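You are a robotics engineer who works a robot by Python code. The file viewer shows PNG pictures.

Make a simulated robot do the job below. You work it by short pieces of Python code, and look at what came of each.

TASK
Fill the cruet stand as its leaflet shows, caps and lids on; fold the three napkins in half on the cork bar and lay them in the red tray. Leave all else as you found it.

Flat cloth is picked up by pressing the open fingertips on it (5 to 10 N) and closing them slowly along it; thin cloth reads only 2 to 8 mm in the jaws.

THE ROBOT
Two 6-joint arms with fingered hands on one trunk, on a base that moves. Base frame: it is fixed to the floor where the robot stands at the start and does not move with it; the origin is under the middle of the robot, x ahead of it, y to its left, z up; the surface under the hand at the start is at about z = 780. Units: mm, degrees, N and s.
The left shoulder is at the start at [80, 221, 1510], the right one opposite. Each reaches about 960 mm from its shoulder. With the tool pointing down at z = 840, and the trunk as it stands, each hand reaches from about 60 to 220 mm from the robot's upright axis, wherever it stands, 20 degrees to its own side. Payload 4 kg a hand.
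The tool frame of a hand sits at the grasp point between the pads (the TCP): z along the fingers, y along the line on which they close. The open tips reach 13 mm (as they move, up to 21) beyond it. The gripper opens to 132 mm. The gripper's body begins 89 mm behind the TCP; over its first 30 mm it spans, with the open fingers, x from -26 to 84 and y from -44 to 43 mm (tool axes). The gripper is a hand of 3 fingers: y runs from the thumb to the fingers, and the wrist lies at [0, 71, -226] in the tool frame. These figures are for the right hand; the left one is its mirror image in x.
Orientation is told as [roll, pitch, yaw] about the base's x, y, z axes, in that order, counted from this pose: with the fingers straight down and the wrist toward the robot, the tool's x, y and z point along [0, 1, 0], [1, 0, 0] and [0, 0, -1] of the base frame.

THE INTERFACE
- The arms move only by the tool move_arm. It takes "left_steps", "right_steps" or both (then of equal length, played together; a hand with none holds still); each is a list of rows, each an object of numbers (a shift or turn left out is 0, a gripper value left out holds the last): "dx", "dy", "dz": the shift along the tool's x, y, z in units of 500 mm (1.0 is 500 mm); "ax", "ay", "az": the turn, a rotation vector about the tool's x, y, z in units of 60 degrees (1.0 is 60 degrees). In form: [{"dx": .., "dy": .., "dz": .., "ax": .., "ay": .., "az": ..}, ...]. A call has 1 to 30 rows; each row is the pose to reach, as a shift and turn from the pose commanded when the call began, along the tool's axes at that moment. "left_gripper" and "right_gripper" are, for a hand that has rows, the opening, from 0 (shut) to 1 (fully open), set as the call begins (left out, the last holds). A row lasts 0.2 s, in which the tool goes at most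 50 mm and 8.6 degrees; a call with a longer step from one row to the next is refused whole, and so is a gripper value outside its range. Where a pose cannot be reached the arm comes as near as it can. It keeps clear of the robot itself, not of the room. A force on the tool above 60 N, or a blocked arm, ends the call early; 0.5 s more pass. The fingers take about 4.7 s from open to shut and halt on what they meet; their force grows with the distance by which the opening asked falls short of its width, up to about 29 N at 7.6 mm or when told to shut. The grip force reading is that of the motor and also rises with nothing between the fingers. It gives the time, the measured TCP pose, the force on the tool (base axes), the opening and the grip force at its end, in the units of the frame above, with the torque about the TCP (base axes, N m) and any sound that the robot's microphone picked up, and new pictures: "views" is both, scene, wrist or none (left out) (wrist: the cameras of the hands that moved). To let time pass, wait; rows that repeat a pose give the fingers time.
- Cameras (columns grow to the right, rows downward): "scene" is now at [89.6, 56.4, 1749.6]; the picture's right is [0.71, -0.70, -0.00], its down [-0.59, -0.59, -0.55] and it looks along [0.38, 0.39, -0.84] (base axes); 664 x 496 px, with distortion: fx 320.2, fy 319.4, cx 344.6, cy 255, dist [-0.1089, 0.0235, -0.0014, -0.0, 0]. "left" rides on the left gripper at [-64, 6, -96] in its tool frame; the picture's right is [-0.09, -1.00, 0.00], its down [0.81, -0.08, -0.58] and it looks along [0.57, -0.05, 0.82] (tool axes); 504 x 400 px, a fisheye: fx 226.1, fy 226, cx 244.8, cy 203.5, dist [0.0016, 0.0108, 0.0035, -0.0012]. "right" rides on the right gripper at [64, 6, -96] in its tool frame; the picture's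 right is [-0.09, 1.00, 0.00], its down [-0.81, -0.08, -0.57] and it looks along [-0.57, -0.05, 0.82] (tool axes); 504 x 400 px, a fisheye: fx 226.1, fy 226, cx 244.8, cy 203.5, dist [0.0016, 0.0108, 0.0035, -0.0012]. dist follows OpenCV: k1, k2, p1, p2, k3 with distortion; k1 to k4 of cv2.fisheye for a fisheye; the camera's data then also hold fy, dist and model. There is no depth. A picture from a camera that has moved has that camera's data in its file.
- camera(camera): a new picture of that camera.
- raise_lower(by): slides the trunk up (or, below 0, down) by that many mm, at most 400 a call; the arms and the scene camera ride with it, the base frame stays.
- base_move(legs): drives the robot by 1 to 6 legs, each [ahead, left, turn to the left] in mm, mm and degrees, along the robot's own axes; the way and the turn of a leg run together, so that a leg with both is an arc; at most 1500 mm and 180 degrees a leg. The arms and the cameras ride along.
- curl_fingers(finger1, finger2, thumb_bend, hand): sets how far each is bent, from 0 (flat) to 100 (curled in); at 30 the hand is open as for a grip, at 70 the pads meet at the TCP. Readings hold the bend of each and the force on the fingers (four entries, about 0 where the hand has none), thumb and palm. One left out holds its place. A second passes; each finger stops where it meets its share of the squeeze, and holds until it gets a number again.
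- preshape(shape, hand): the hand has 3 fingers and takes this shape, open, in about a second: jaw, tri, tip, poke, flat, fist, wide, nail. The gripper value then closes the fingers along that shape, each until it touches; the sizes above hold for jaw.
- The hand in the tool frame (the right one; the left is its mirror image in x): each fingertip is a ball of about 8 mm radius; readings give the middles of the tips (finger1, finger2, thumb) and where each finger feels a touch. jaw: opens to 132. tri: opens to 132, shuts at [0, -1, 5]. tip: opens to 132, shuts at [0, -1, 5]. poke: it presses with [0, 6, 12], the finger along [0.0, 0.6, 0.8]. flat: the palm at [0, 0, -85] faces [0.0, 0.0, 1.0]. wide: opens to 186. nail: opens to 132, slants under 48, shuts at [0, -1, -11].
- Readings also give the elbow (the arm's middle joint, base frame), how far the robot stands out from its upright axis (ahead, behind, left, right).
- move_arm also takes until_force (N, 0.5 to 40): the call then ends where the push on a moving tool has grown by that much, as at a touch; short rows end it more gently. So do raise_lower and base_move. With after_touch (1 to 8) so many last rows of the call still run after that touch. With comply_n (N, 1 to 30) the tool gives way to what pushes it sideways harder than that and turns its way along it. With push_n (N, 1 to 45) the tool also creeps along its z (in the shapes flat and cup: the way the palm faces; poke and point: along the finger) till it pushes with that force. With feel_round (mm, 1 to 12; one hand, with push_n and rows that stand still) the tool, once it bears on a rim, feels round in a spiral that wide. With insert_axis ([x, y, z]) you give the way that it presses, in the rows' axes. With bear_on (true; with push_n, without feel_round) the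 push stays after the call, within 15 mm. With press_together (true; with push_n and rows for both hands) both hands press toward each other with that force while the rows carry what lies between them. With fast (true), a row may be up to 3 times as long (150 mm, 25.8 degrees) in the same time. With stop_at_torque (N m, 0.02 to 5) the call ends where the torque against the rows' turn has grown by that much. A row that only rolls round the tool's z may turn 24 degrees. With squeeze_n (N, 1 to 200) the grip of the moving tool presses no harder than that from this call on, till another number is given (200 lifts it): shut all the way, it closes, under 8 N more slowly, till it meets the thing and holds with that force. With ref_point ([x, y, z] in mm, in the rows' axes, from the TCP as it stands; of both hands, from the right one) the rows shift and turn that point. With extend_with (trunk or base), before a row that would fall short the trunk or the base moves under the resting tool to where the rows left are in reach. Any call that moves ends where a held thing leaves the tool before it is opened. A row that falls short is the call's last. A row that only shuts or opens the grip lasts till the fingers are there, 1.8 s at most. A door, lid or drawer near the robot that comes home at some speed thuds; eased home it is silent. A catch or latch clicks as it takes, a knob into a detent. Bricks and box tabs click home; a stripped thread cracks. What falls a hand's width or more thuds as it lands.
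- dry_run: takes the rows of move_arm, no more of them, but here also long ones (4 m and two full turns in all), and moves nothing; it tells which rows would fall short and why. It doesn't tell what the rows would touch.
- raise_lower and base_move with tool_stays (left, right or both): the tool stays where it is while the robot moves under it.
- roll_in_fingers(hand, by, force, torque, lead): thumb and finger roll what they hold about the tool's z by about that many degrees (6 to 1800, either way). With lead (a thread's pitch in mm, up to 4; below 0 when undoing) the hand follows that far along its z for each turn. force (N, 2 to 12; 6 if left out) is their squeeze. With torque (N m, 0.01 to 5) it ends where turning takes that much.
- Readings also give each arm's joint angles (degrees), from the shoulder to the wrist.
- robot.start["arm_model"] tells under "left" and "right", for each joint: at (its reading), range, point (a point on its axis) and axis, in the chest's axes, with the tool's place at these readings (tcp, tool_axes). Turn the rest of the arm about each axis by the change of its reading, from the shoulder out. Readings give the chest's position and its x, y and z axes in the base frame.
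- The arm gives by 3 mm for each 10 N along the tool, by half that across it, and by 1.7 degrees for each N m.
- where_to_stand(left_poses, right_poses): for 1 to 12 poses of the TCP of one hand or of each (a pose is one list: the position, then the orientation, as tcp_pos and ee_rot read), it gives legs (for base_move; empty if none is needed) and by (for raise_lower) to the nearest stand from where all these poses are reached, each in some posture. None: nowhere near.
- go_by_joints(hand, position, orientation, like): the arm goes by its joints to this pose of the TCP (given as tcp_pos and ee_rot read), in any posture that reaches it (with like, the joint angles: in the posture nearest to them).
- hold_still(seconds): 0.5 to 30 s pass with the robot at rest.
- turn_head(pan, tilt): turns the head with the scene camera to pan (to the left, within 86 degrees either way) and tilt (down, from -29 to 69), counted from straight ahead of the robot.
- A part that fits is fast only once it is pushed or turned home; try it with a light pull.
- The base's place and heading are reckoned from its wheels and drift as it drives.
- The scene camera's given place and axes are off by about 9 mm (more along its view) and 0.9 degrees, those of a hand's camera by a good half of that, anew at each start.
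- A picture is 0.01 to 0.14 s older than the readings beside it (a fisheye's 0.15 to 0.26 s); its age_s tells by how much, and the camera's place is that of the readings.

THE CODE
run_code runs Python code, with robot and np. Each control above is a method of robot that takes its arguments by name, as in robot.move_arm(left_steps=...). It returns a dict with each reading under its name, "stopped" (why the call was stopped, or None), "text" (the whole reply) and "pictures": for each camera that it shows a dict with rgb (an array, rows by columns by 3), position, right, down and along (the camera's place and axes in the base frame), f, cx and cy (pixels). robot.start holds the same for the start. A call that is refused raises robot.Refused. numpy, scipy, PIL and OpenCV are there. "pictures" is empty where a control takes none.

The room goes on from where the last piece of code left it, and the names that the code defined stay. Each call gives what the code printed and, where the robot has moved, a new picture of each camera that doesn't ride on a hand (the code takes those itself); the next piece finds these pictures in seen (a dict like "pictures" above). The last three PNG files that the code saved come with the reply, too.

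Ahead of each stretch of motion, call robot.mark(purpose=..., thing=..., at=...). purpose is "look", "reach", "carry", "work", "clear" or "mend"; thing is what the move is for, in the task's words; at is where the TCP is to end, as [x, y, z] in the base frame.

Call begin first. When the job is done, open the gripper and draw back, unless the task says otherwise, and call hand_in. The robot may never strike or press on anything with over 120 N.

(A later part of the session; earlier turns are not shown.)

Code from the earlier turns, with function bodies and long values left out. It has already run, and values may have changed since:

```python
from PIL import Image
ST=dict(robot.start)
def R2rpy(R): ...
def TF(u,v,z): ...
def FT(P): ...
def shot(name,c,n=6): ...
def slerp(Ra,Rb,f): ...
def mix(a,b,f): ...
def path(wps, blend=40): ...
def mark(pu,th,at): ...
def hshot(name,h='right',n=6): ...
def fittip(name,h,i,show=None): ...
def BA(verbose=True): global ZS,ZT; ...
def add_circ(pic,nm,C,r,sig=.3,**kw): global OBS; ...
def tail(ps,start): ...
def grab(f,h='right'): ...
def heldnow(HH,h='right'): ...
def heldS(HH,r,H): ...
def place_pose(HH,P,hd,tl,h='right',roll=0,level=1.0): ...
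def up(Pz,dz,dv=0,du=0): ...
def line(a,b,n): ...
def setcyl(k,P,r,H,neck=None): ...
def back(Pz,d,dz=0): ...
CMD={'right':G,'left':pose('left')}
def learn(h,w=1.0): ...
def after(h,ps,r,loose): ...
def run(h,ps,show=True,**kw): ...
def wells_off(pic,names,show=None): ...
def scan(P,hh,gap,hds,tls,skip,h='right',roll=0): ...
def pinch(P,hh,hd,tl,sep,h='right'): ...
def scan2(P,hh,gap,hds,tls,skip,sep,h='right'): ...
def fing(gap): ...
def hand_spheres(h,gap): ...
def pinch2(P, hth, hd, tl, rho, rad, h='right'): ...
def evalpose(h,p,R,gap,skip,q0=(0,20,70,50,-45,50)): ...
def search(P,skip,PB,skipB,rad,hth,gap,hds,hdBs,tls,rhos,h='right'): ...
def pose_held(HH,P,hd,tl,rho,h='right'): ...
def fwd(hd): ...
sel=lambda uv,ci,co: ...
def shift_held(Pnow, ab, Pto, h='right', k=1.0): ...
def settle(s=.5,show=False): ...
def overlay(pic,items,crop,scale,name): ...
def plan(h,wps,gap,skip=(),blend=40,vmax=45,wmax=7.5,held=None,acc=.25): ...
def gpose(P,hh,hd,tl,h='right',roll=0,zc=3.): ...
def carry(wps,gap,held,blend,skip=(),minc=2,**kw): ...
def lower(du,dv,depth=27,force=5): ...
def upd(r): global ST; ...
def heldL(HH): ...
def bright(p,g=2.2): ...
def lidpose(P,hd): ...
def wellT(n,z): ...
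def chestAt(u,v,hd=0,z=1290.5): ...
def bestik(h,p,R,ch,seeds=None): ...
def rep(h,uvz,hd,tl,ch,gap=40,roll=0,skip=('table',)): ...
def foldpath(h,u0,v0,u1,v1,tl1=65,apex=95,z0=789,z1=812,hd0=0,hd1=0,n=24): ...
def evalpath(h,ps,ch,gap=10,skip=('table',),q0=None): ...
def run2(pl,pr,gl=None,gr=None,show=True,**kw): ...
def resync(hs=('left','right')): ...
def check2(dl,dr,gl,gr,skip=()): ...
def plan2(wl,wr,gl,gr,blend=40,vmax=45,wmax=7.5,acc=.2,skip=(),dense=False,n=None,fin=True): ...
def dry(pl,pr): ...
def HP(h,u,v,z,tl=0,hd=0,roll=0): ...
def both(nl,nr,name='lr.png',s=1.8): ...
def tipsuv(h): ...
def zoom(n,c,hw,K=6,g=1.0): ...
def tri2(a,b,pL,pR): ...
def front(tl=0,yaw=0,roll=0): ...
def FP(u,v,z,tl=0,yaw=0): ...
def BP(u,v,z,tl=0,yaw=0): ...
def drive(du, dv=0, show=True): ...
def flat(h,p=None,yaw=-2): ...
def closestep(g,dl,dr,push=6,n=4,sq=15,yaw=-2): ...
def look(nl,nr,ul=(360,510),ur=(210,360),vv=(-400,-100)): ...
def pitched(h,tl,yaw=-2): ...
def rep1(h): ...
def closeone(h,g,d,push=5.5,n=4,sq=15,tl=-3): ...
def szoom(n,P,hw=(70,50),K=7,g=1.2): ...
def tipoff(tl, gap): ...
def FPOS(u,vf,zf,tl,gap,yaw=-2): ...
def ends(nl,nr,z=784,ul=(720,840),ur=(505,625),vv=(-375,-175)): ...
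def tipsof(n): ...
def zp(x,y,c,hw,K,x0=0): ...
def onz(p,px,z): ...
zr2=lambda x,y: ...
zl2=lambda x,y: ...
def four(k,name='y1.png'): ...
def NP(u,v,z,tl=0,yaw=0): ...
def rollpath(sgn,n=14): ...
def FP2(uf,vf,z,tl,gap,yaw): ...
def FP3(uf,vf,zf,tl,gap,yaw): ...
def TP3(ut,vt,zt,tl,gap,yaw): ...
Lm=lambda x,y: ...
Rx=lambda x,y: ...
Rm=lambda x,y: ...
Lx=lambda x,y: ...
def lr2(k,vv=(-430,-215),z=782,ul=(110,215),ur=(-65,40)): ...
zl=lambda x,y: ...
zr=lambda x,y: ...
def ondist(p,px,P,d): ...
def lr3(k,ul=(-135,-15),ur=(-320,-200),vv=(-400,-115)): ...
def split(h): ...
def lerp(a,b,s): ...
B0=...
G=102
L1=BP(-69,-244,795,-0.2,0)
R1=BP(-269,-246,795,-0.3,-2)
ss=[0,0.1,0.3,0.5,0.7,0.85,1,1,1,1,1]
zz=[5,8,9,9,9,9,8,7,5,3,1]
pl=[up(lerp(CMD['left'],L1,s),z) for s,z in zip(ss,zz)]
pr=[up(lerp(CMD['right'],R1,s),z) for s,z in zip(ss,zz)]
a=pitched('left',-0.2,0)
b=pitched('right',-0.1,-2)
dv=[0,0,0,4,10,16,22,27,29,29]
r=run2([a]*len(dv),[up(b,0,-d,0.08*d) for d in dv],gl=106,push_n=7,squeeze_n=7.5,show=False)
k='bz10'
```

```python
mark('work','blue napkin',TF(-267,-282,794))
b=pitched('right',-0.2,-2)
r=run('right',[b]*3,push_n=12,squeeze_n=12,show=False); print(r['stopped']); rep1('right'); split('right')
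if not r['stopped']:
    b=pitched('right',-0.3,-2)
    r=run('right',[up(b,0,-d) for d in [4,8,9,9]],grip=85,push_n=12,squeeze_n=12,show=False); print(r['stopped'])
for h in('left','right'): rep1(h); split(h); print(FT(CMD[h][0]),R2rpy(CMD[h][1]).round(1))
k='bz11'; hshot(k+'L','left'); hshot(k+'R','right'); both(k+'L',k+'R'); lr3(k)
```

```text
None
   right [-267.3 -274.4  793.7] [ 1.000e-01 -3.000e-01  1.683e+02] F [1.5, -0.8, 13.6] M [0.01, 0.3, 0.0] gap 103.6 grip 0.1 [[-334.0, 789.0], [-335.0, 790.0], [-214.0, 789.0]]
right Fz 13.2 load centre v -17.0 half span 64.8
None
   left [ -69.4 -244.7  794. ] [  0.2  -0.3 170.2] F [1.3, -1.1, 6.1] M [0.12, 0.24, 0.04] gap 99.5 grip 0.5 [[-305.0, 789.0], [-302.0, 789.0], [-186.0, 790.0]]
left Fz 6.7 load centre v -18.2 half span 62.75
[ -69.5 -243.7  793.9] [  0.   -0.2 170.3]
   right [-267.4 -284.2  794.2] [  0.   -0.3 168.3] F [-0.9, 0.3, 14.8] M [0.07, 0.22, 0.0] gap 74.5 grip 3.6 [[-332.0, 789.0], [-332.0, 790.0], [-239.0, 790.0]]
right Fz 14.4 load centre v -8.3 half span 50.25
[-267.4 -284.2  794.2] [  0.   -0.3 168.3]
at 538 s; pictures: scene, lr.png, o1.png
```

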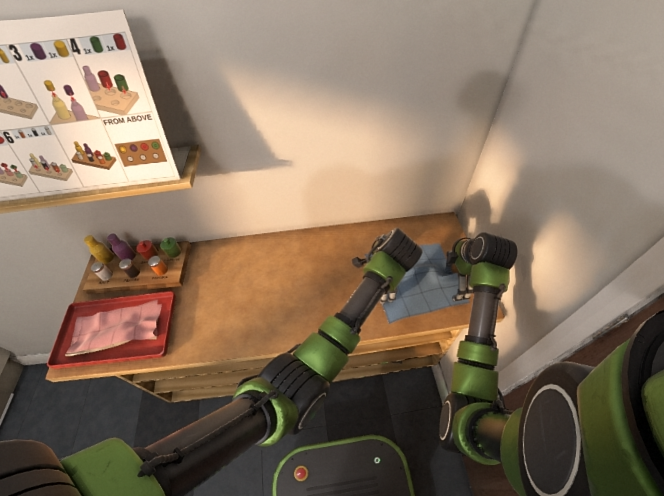

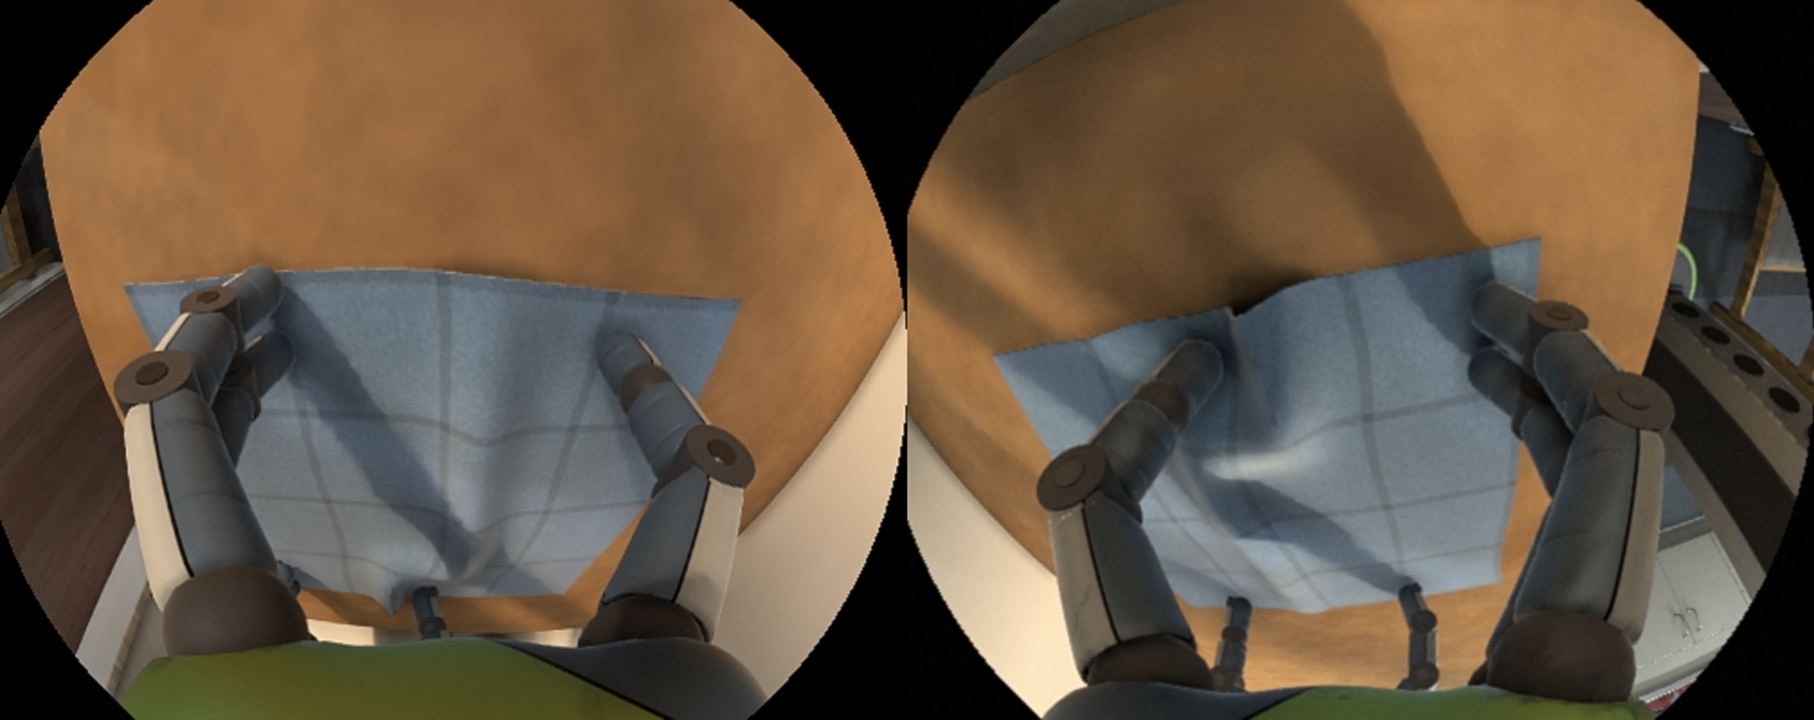

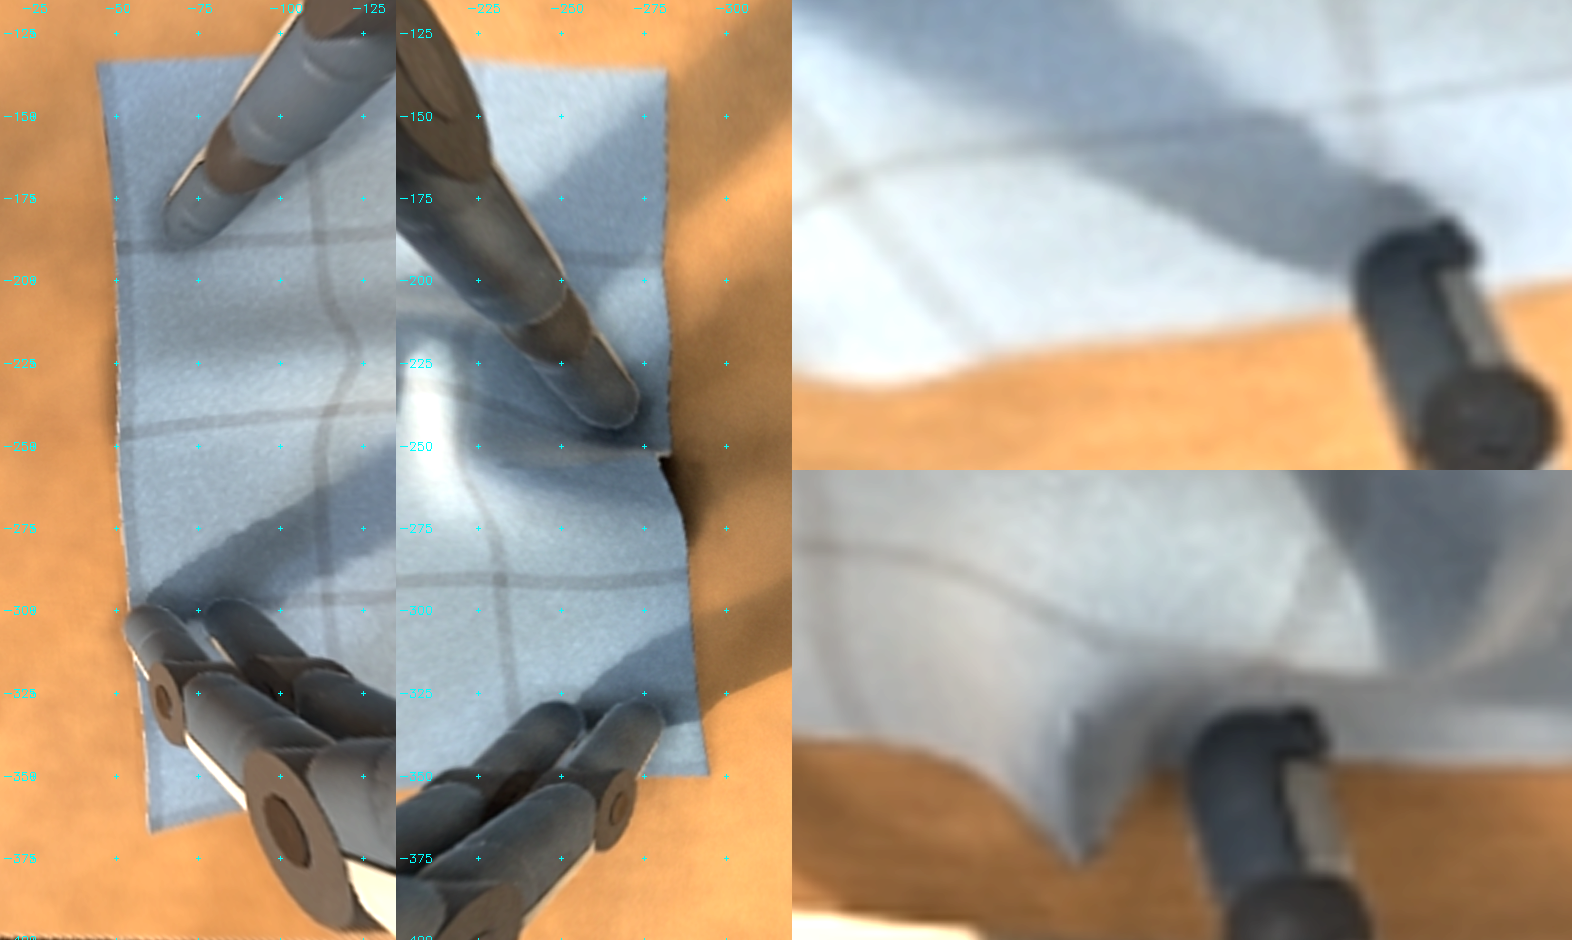

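```python
k='bz11'
shot(k+'S','scene',6)
a=zoom(k+'R',(190,215),(55,60),8,1.9); b=zoom(k+'L',(235,310),(40,40),12,1.5)
Image.fromarray(np.hstack([a,b])).save('y1.png')
Image.fromarray(szoom(k+'S',TF(-168,-250,780),(70,55),9,1.3)).save('s.png')
```

```text
at 538 s; pictures: y1.png, s.png
```

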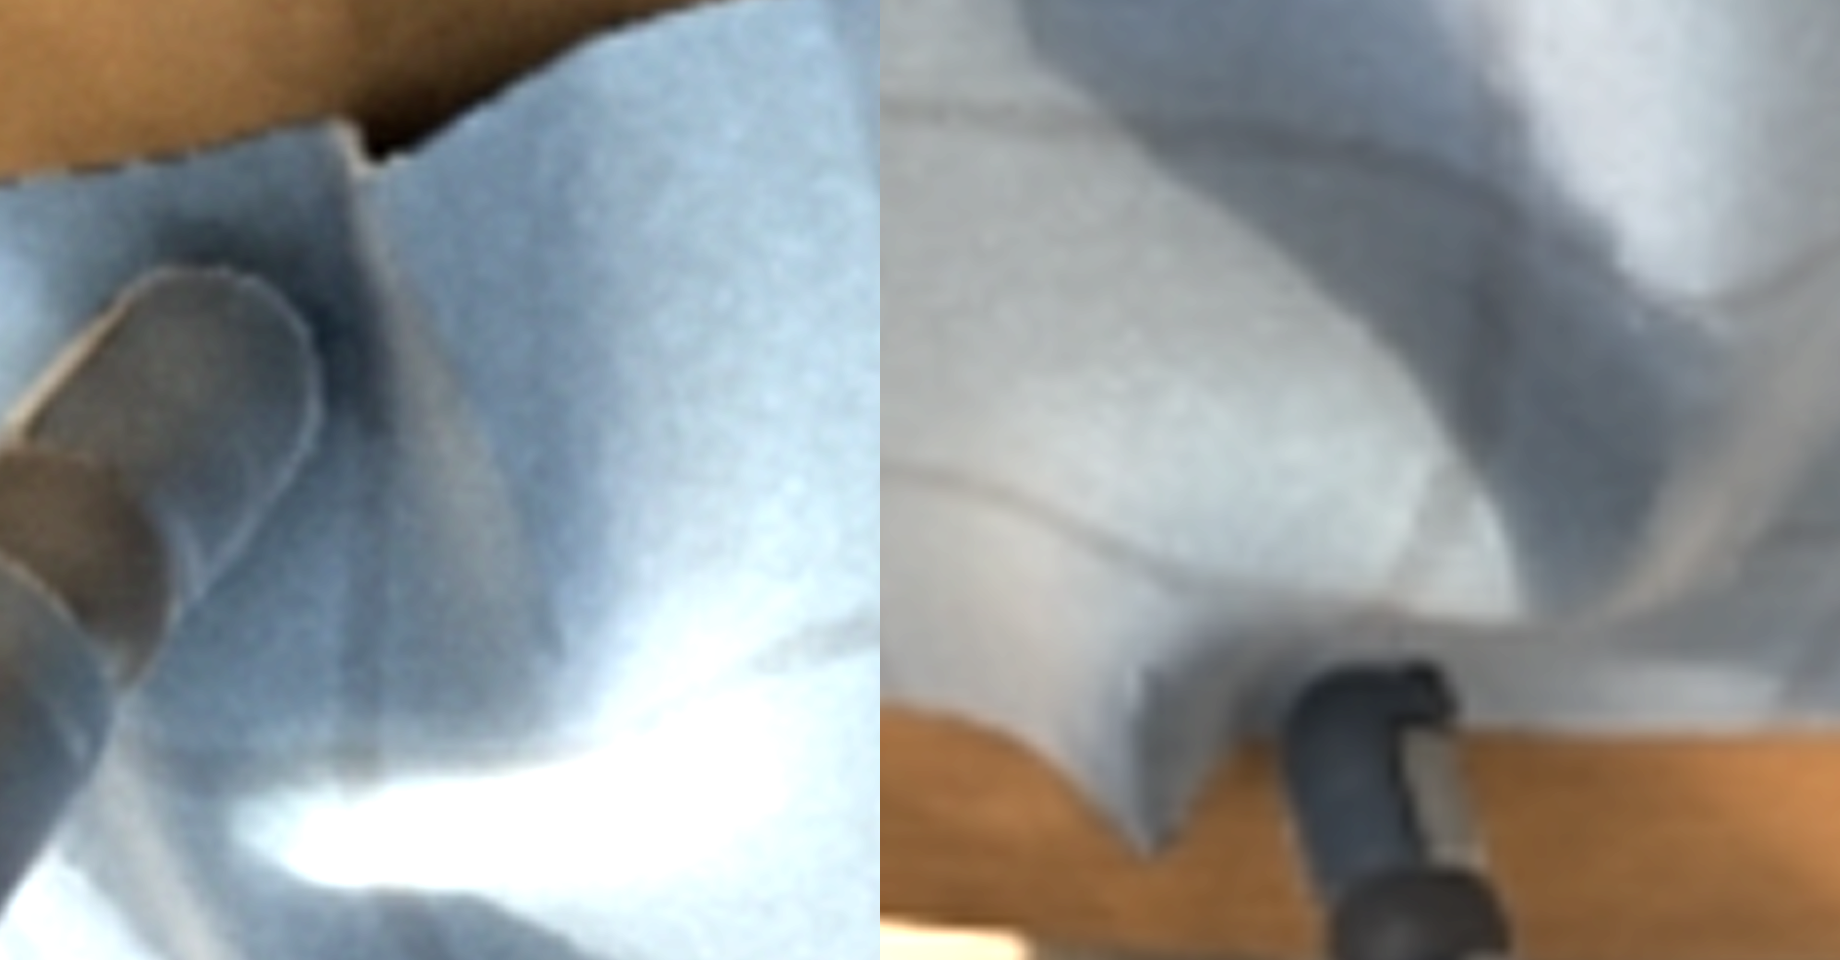

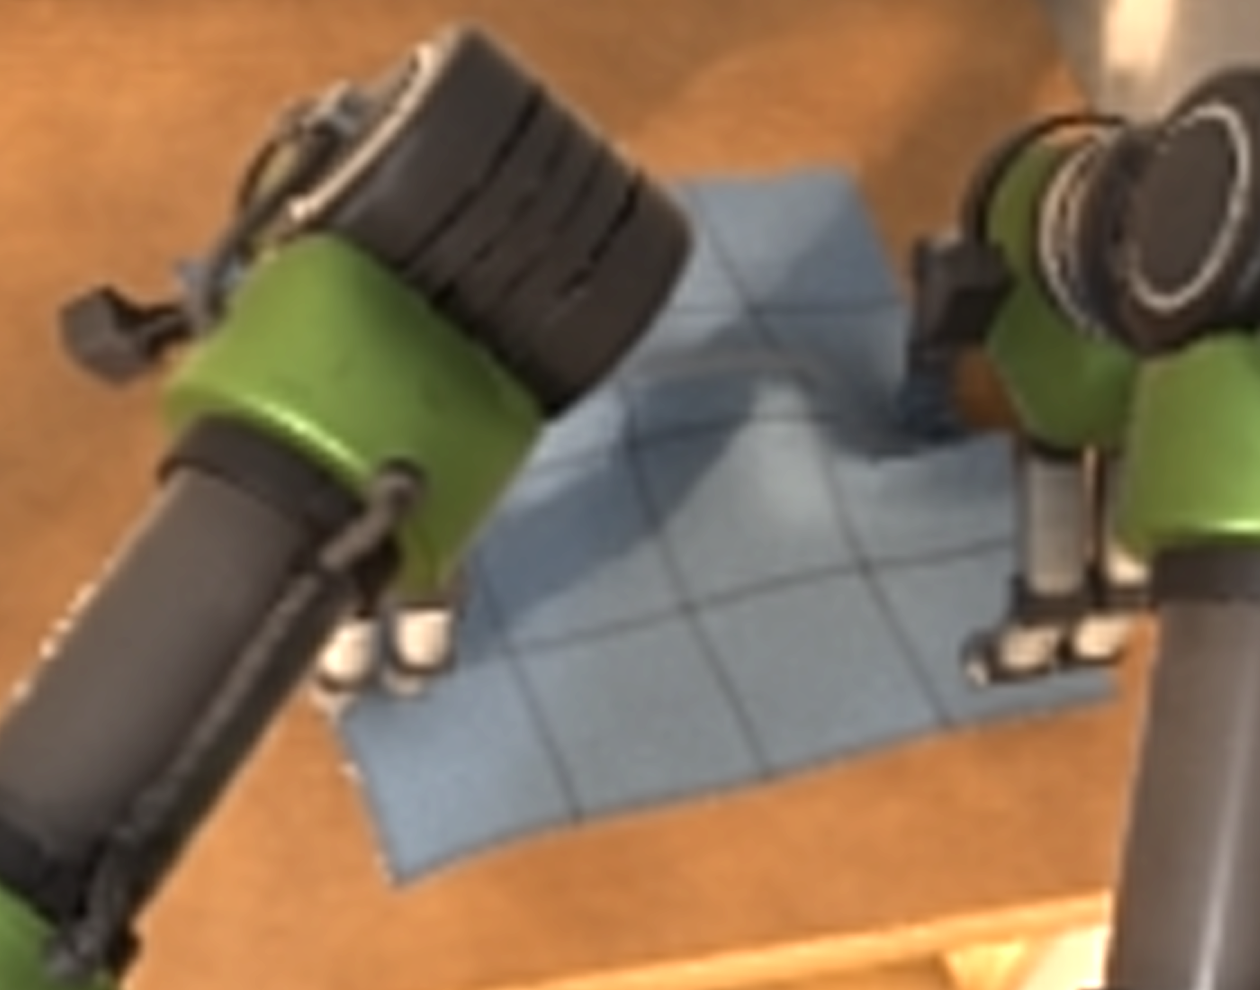

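```python
mark('reach','blue napkin',TF(-73,-270,795))
L1=TP3(-70,-217,790.7,-0.3,90,3); print(FT(L1[0]))
ss=[0,0.05,0.35,0.7,0.95,1,1]; zz=[6,10,11,11,9,5,2]
pl=[up(lerp(CMD['left'],L1,s),z) for s,z in zip(ss,zz)]
check2([CMD['left']]+pl,[CMD['right']]*8,100,75)
r=run('left',pl,grip=90,show=False); print(r['stopped'])
for h in('left','right'): rep1(h); split(h)
k='bz12'; hshot(k+'L','left'); hshot(k+'R','right'); both(k+'L',k+'R'); lr3(k)
```

```text
[ -72.8 -269.9  795. ]
left 6 rows; ik err 0.0 clear [('table', 2), ('wall', 177), ('side', 245), ('trN', 360)] q end [-47.0, 31.0, 71.0, -31.0, -77.0, -128.0] min|j6| 73.0 margin 37 max dq 1.4
right 6 rows; ik err 0.0 clear [('table', 2), ('side', 18), ('wall', 218), ('shelf', 599)] q end [24.0, 6.0, 107.0, 15.0, -76.0, 158.0] min|j6| 76.0 margin 14 max dq 0.0
 arm gap 77.7
stopped in row 4 (left hand): the held thing left the tool; the commanded pose is now the measured one
   left [ -70.1 -256.   801.3] [ 1.000e-01 -4.000e-01  1.717e+02] F [0.8, -0.7, -1.5] M [0.15, 0.05, 0.01] gap 90.2 grip 0.0 [[-309.0, 796.0], [-308.0, 797.0], [-202.0, 797.0]]
left Fz -0.9 load centre v -75.3 half span 58.1
   right [-267.6 -283.4  794.6] [-1.000e-01 -5.000e-01  1.683e+02] F [-0.9, 1.7, 4.0] M [-0.07, 0.08, 0.0] gap 73.6 grip 0.3 [[-331.0, 790.0], [-327.0, 790.0], [-238.0, 790.0]]
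right Fz 3.6 load centre v 12.6 half span 49.8
at 540 s; pictures: scene, lr.png, o1.png
```

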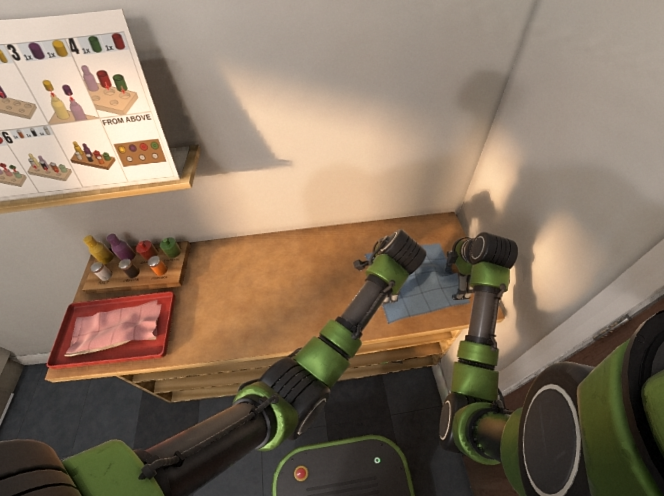

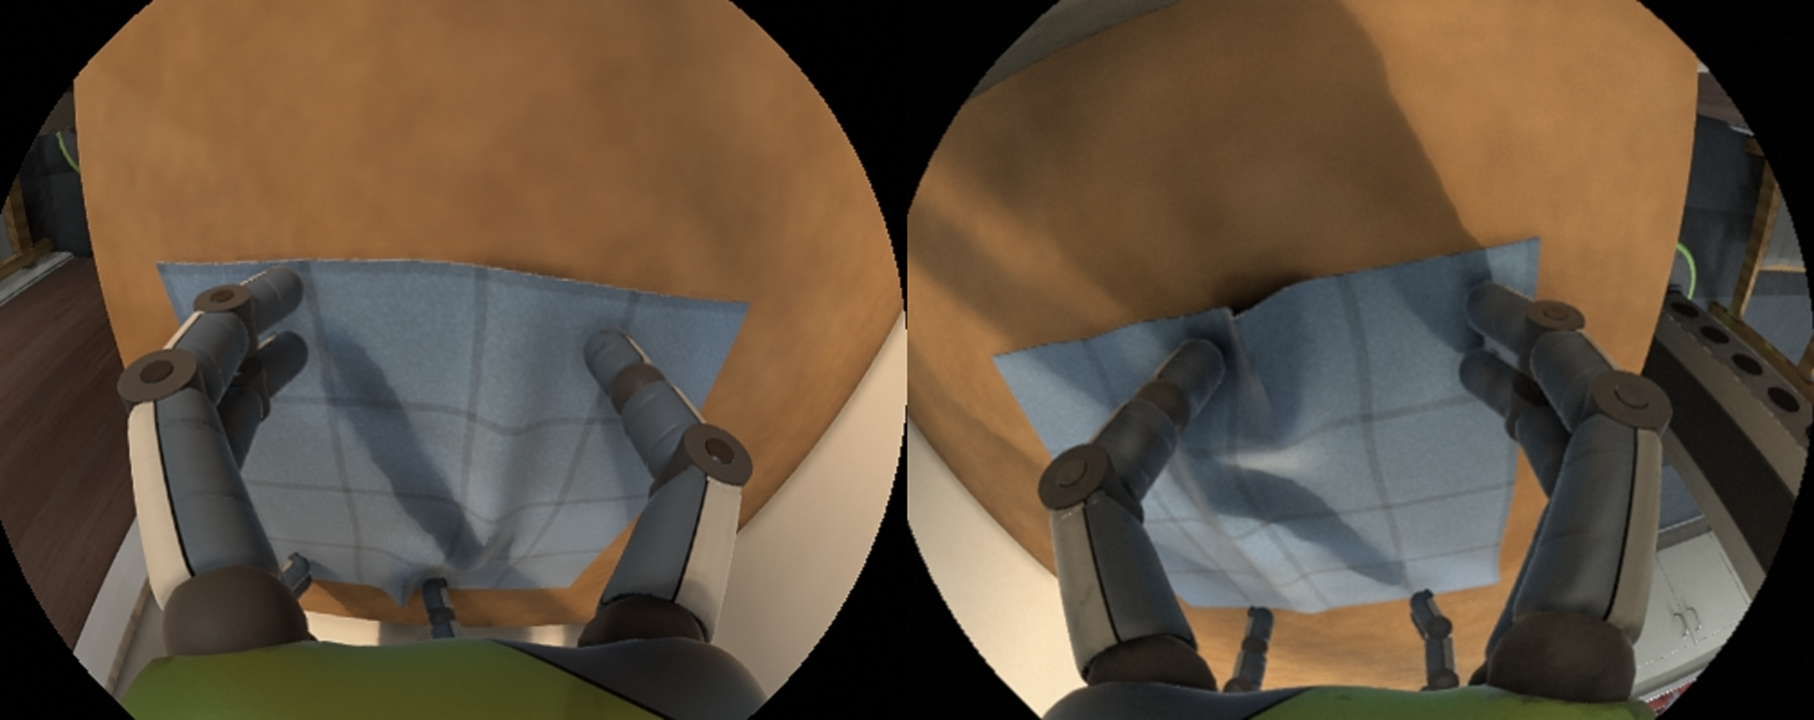

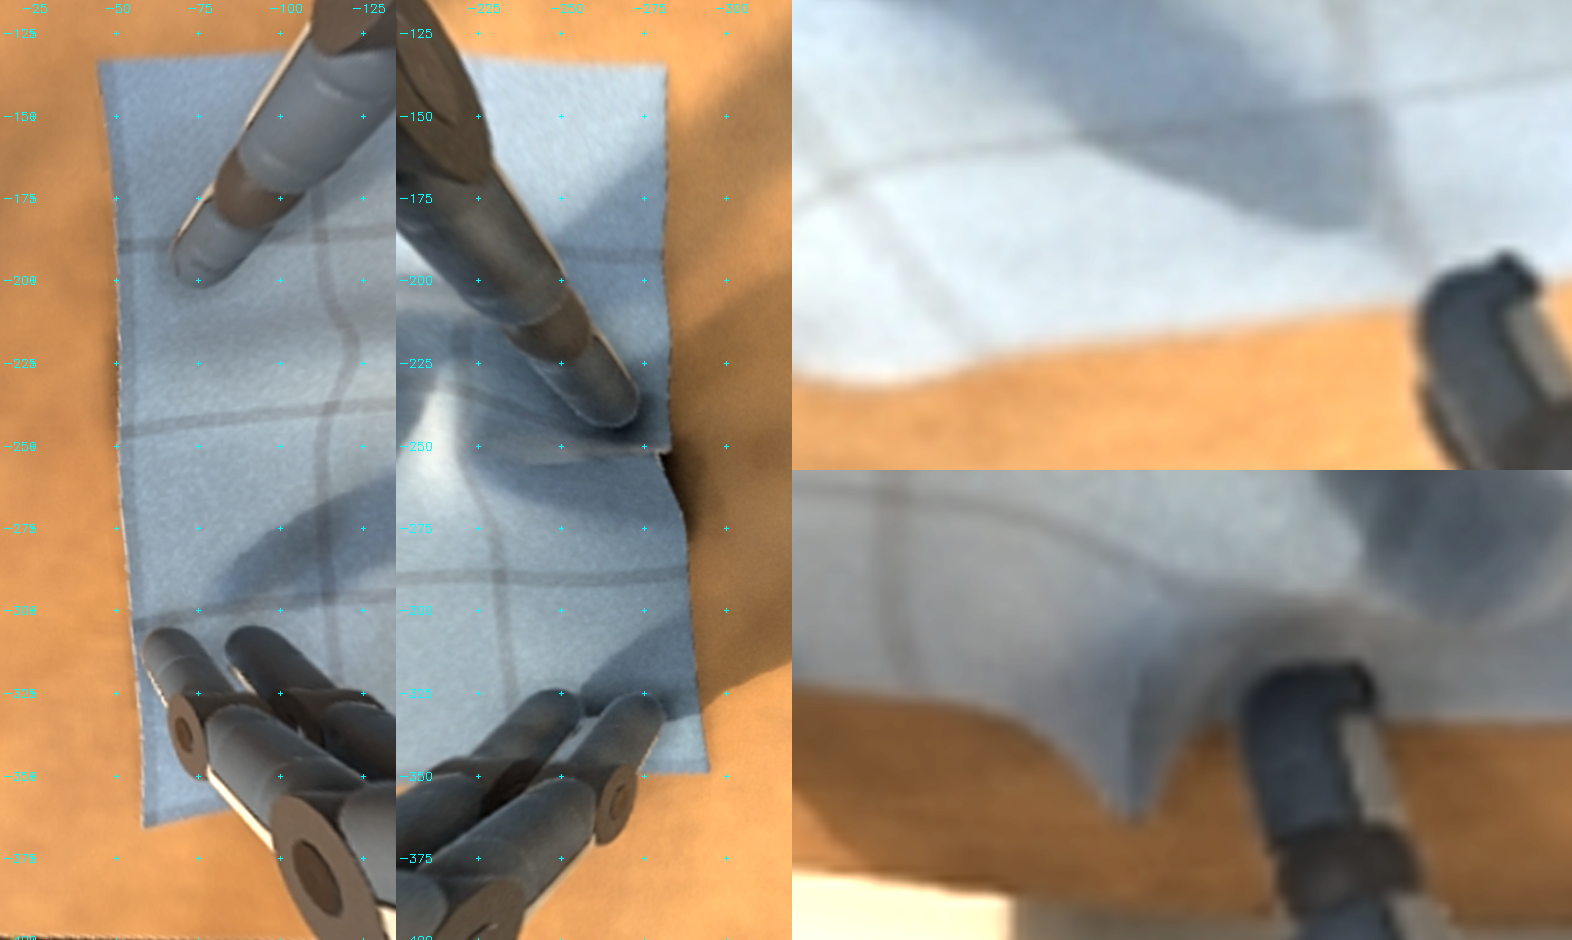

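```python
B0['left']=(np.array(ST['left_wrist_force']),np.array(ST['left_moment']))
resync()
L1=TP3(-69,-218,790.7,-0.3,90,3)
ss=[.5,.9,1,1]; zz=[4,4,2,0]
pl=[up(lerp(CMD['left'],L1,s),z) for s,z in zip(ss,zz)]
r=run('left',pl,show=False); print(r['stopped']); rep1('left'); split('left')
if not r['stopped']:
    r=run('left',[CMD['left']]*4,push_n=12,squeeze_n=12,show=False); print(r['stopped'])
for h in('left','right'): rep1(h); split(h)
k='bz13'; hshot(k+'L','left'); hshot(k+'R','right'); lr3(k)
```

```text
None
   left [ -71.7 -271.7  794.9] [  0.   -0.4 173.1] F [0.5, -0.7, -0.6] M [0.15, 0.03, 0.04] gap 90.2 grip 0.0 [[-325.0, 790.0], [-323.0, 790.0], [-217.0, 791.0]]
left Fz 0.9 load centre v 26.5 half span 58.1
None
   left [ -71.8 -270.8  794.1] [ 1.000e-01 -2.000e-01  1.731e+02] F [-0.5, 2.7, 12.7] M [0.21, 0.27, 0.0] gap 88.8 grip 0.1 [[-325.0, 789.0], [-324.0, 789.0], [-218.0, 791.0]]
left Fz 14.2 load centre v -14.2 half span 57.4
   right [-266.9 -284.6  794.6] [  0.   -0.4 168.3] F [-0.5, -0.4, 2.7] M [-0.03, 0.05, -0.01] gap 73.5 grip 0.4 [[-330.0, 790.0], [-328.0, 790.0], [-239.0, 789.0]]
right Fz 2.3 load centre v 25.0 half span 49.75
at 542 s; pictures: scene, o1.png
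```

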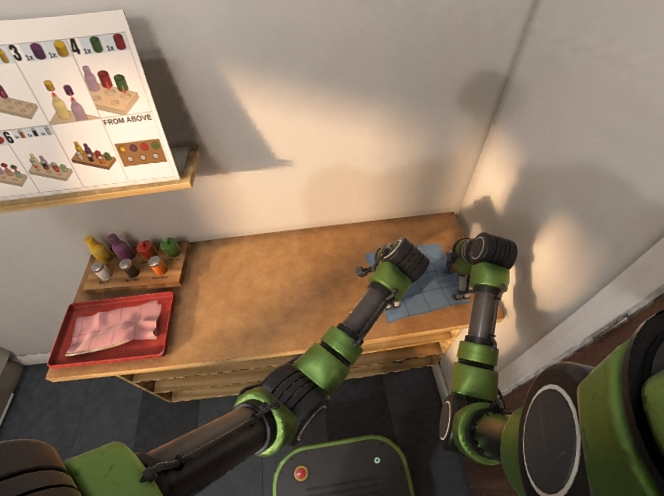

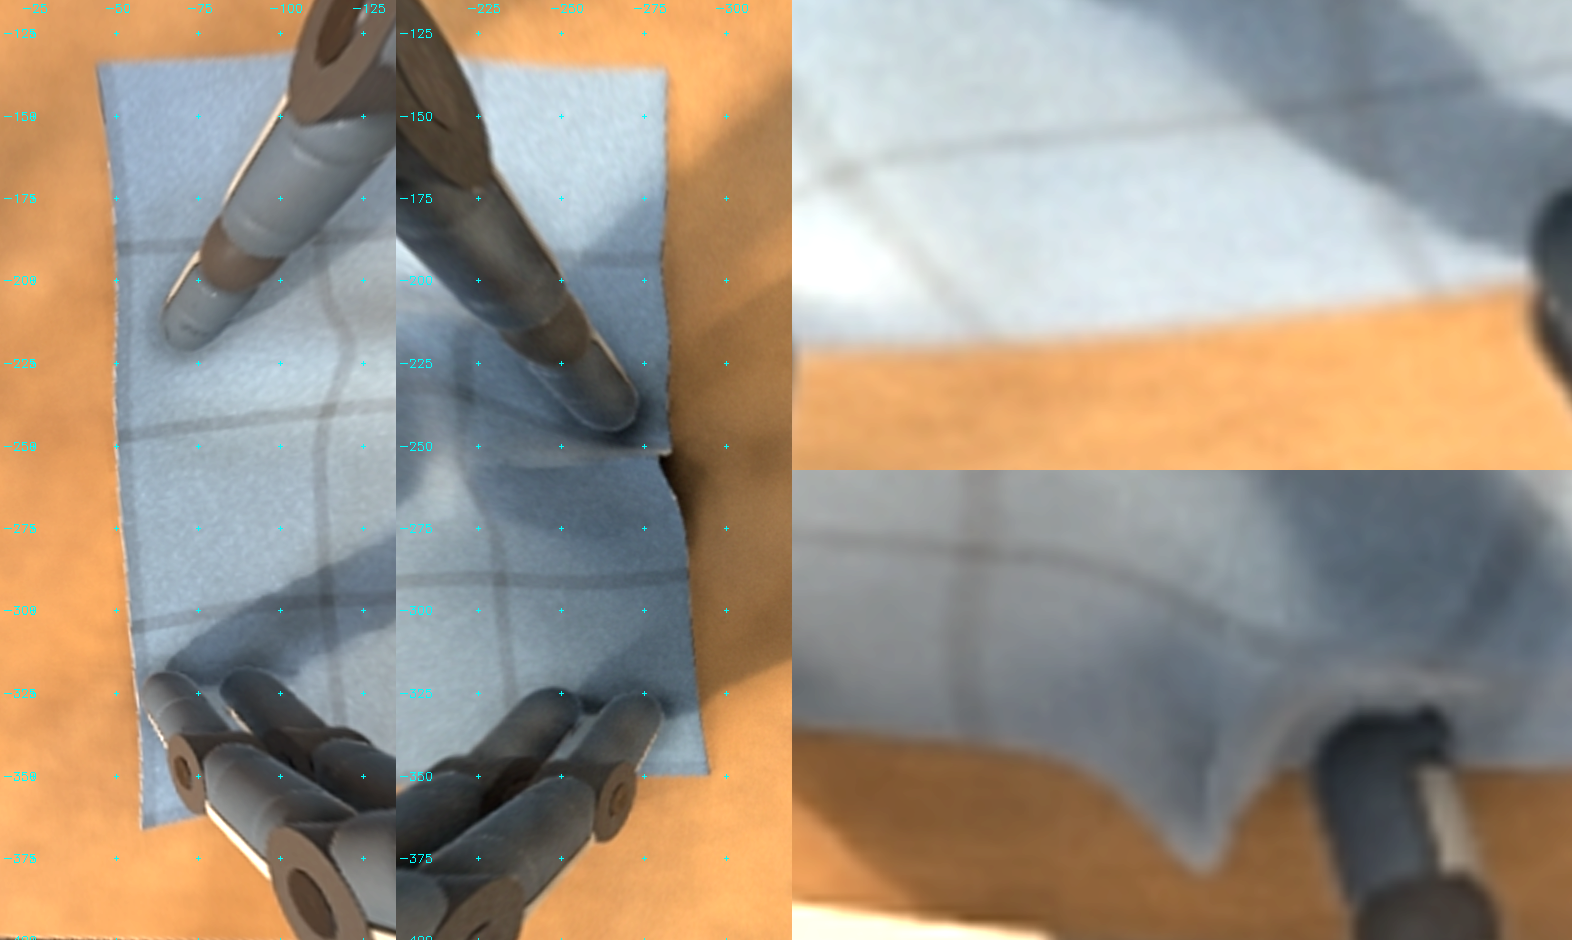

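```python
mark('work','blue napkin',TF(-72,-279,794))
a=pitched('left',-0.45,3)
r=run('left',[up(a,0,-d) for d in [4,7.5,8.5,8.5]],grip=76,push_n=12,squeeze_n=12,show=False); print(r['stopped'])
for h in('left','right'): rep1(h); split(h); print(FT(CMD[h][0]),R2rpy(CMD[h][1]).round(1))
k='bz14'; hshot(k+'L','left'); hshot(k+'R','right'); both(k+'L',k+'R'); lr3(k)
a=zoom(k+'L',(295,200),(55,60),8,1.8); b=zoom(k+'R',(222,315),(40,40),12,1.4)
Image.fromarray(np.hstack([a,b])).save('y1.png')
```

```text
None
   left [ -72.5 -278.7  794.6] [  0.2  -0.3 173.6] F [-0.3, 0.8, 14.2] M [0.15, 0.18, 0.02] gap 65.0 grip 3.3 [[-322.0, 790.0], [-321.0, 790.0], [-239.0, 791.0]]
left Fz 15.7 load centre v -7.0 half span 45.5
[ -72.5 -278.7  794.6] [  0.   -0.4 173.3]
   right [-267.3 -284.2  794.6] [-1.000e-01 -4.000e-01  1.683e+02] F [0.0, 0.9, 2.2] M [0.01, 0.0, 0.01] gap 73.1 grip 0.8 [[-329.0, 790.0], [-328.0, 790.0], [-239.0, 789.0]]
right Fz 1.8 load centre v 53.5 half span 49.55
[-267.6 -283.4  794.6] [-1.000e-01 -5.000e-01  1.683e+02]
at 544 s; pictures: scene, lr.png, o1.png, y1.png
```

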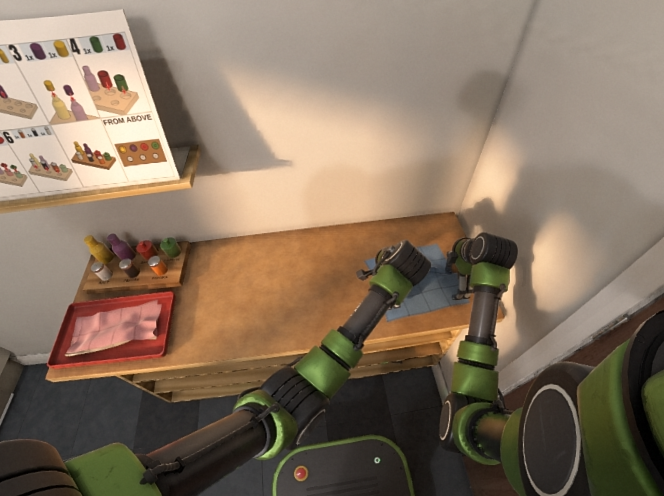

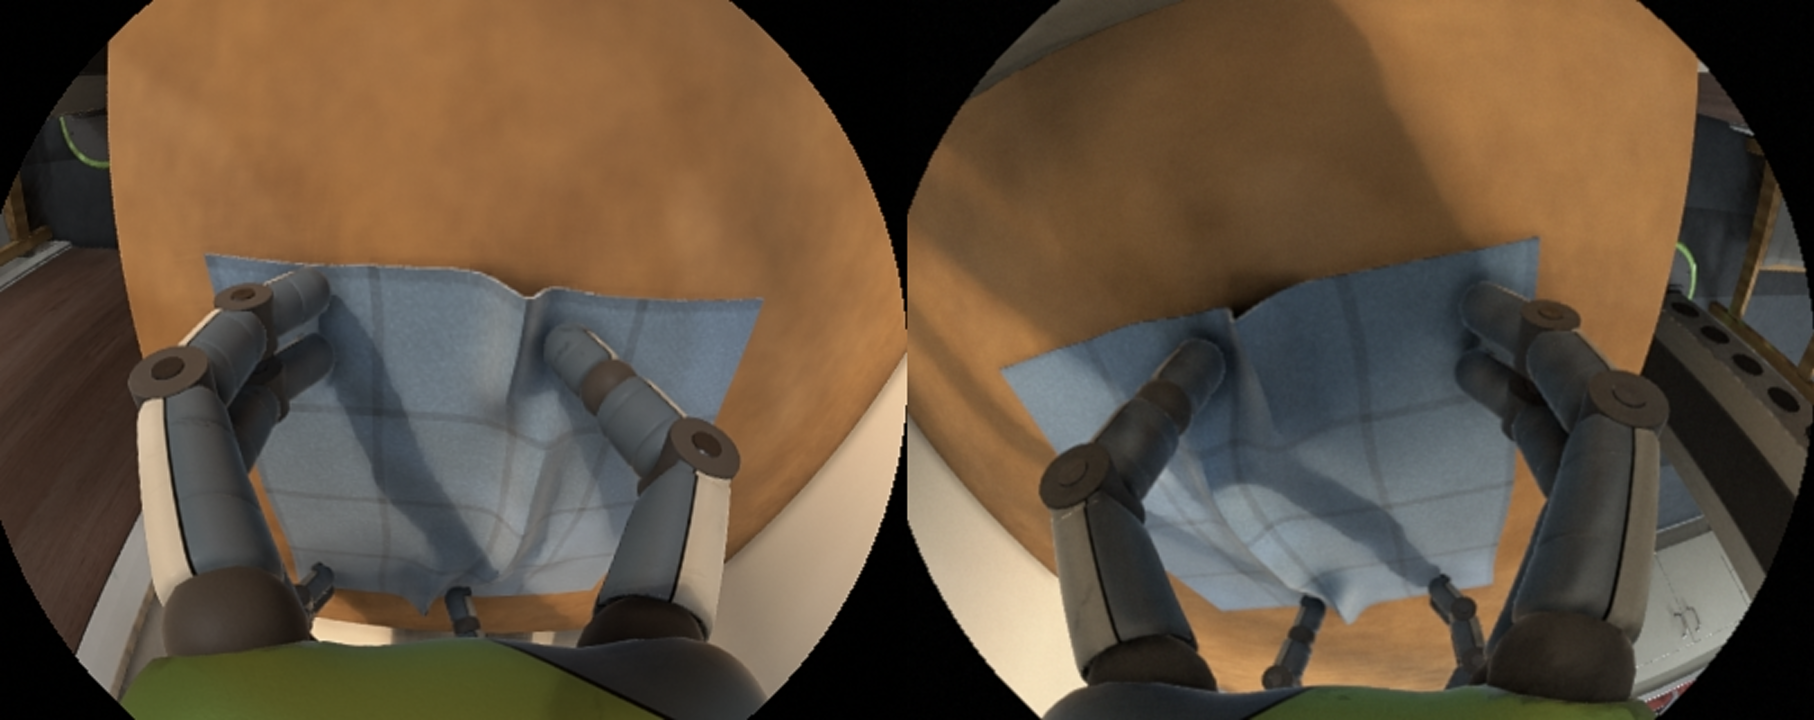

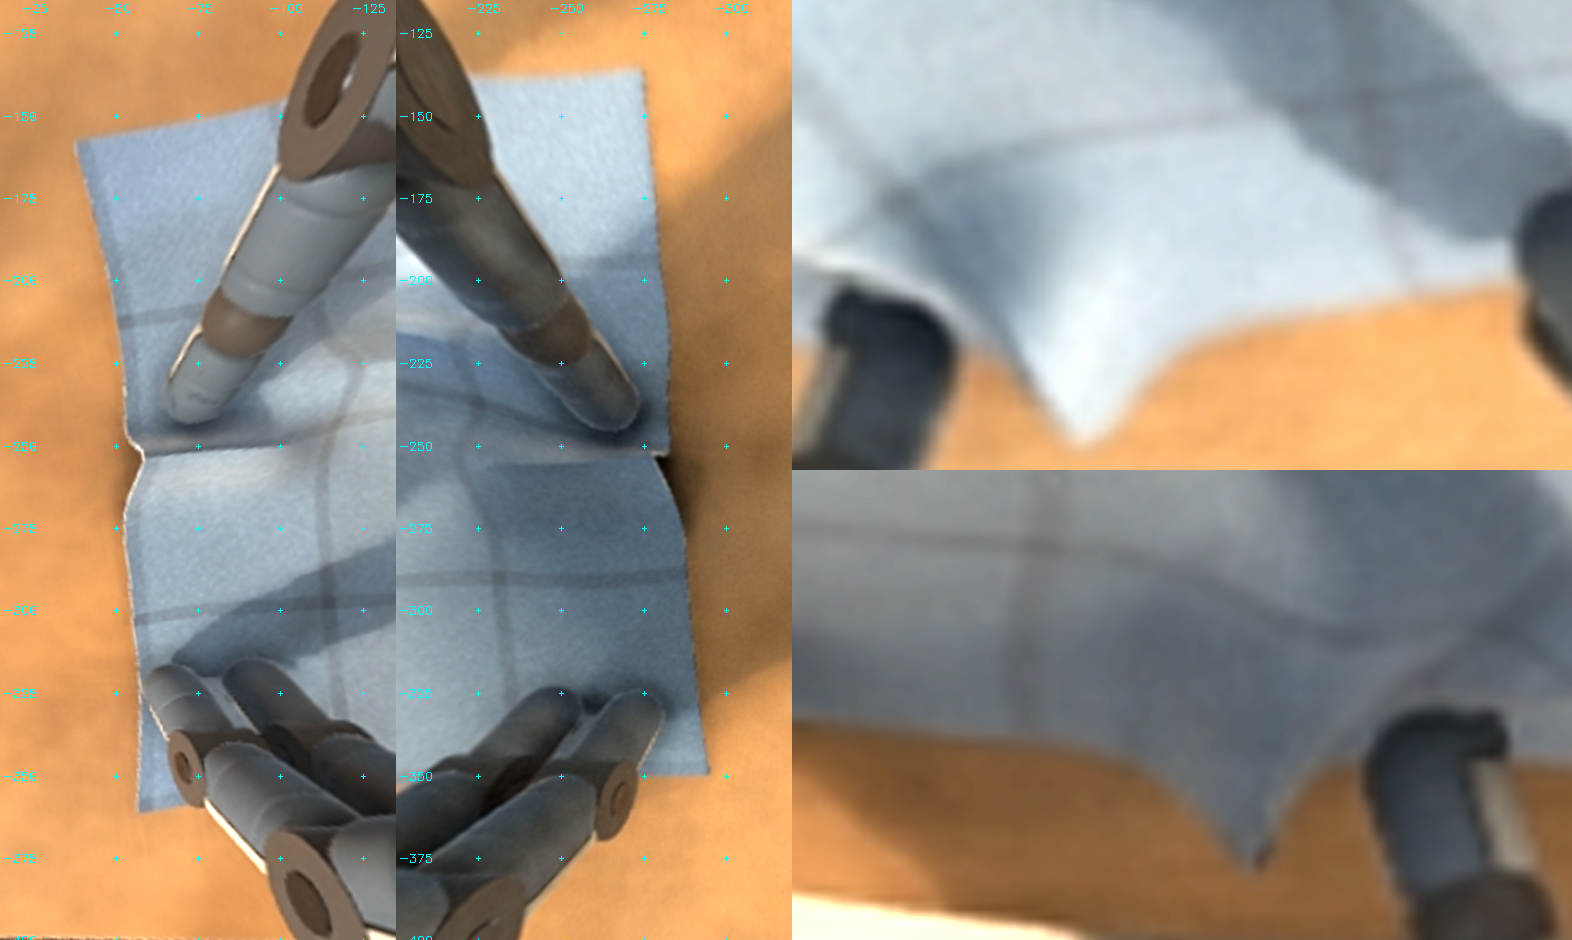

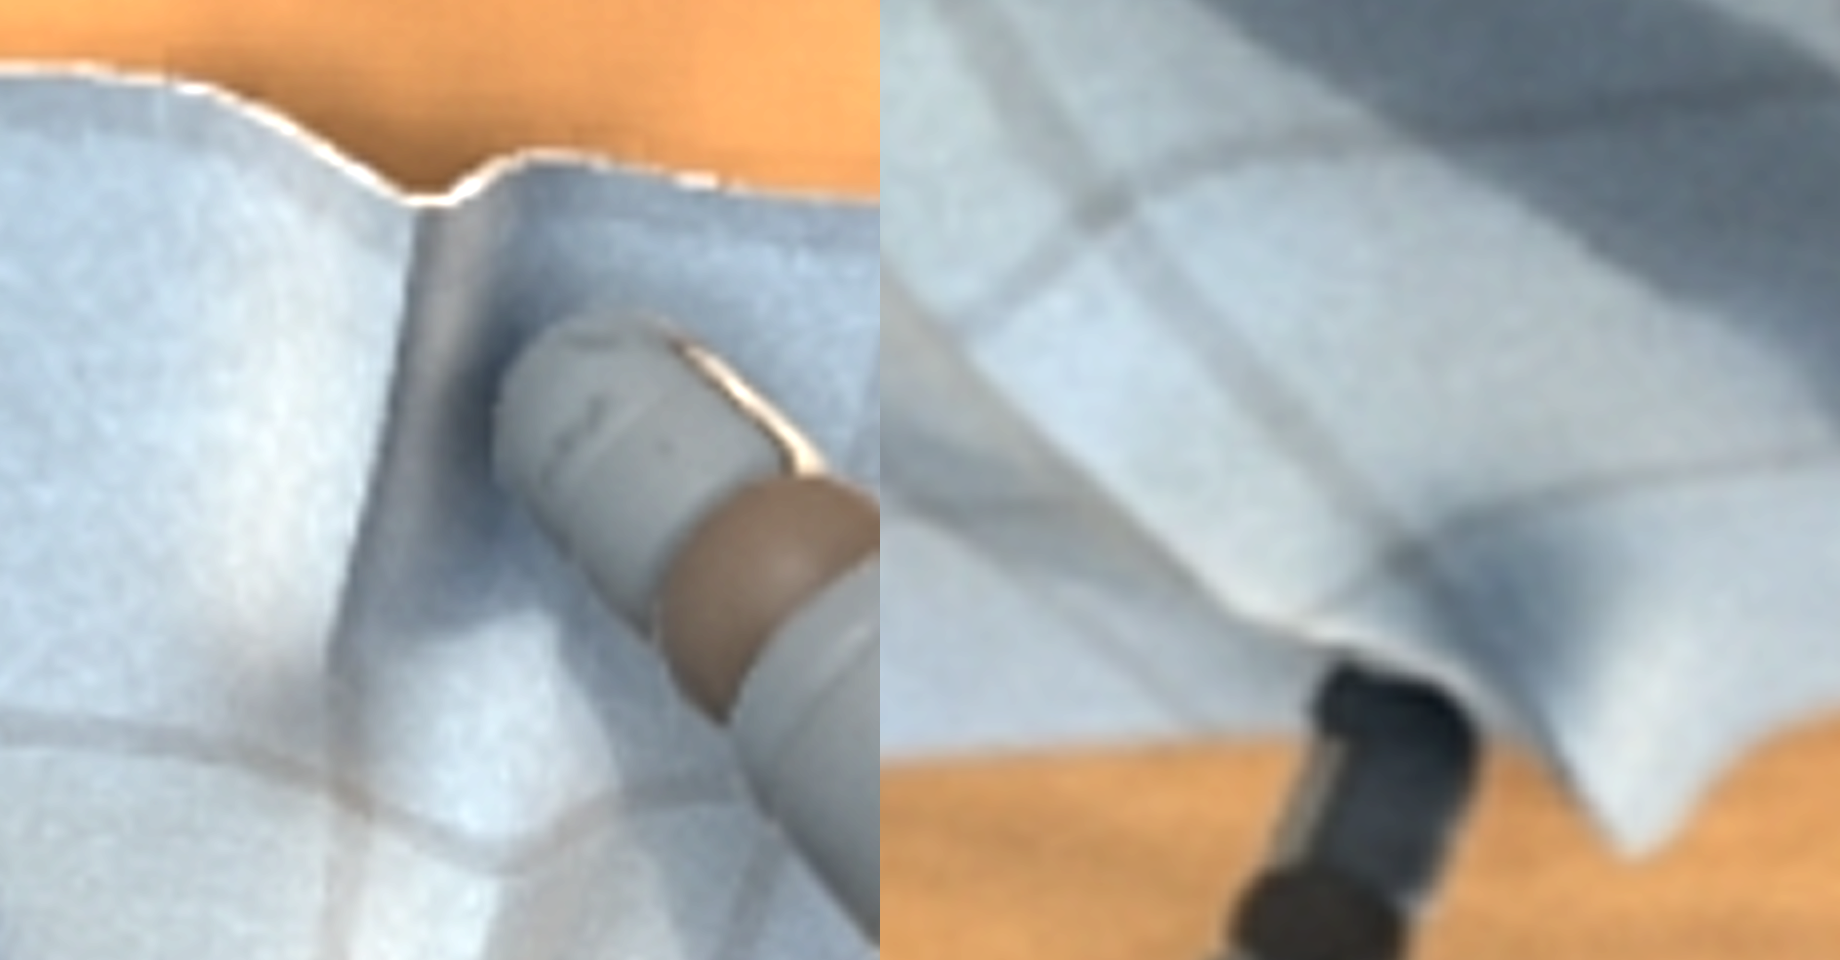

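```python
mark('reach','blue napkin',TF(-71,-256,795))
c=CMD['left']
r=run('left',[up(c,6),up(c,10)],grip=80,show=False,squeeze_n=9); print(r['stopped']); rep1('left')
resync(('left',))
g0=ST['left_finger_gap']; print(g0)
k='bz15'; hshot(k+'L','left'); hshot(k+'R','right'); lr3(k)
```

```text
None
   left [ -71.4 -280.1  797.6] [  0.   -0.4 173.6] F [1.1, -1.0, -0.8] M [0.2, 0.12, 0.02] gap 80.2 grip 0.0 [[-329.0, 794.0], [-327.0, 793.0], [-230.0, 793.0]]
80.2
at 545 s; pictures: scene, o1.png
```

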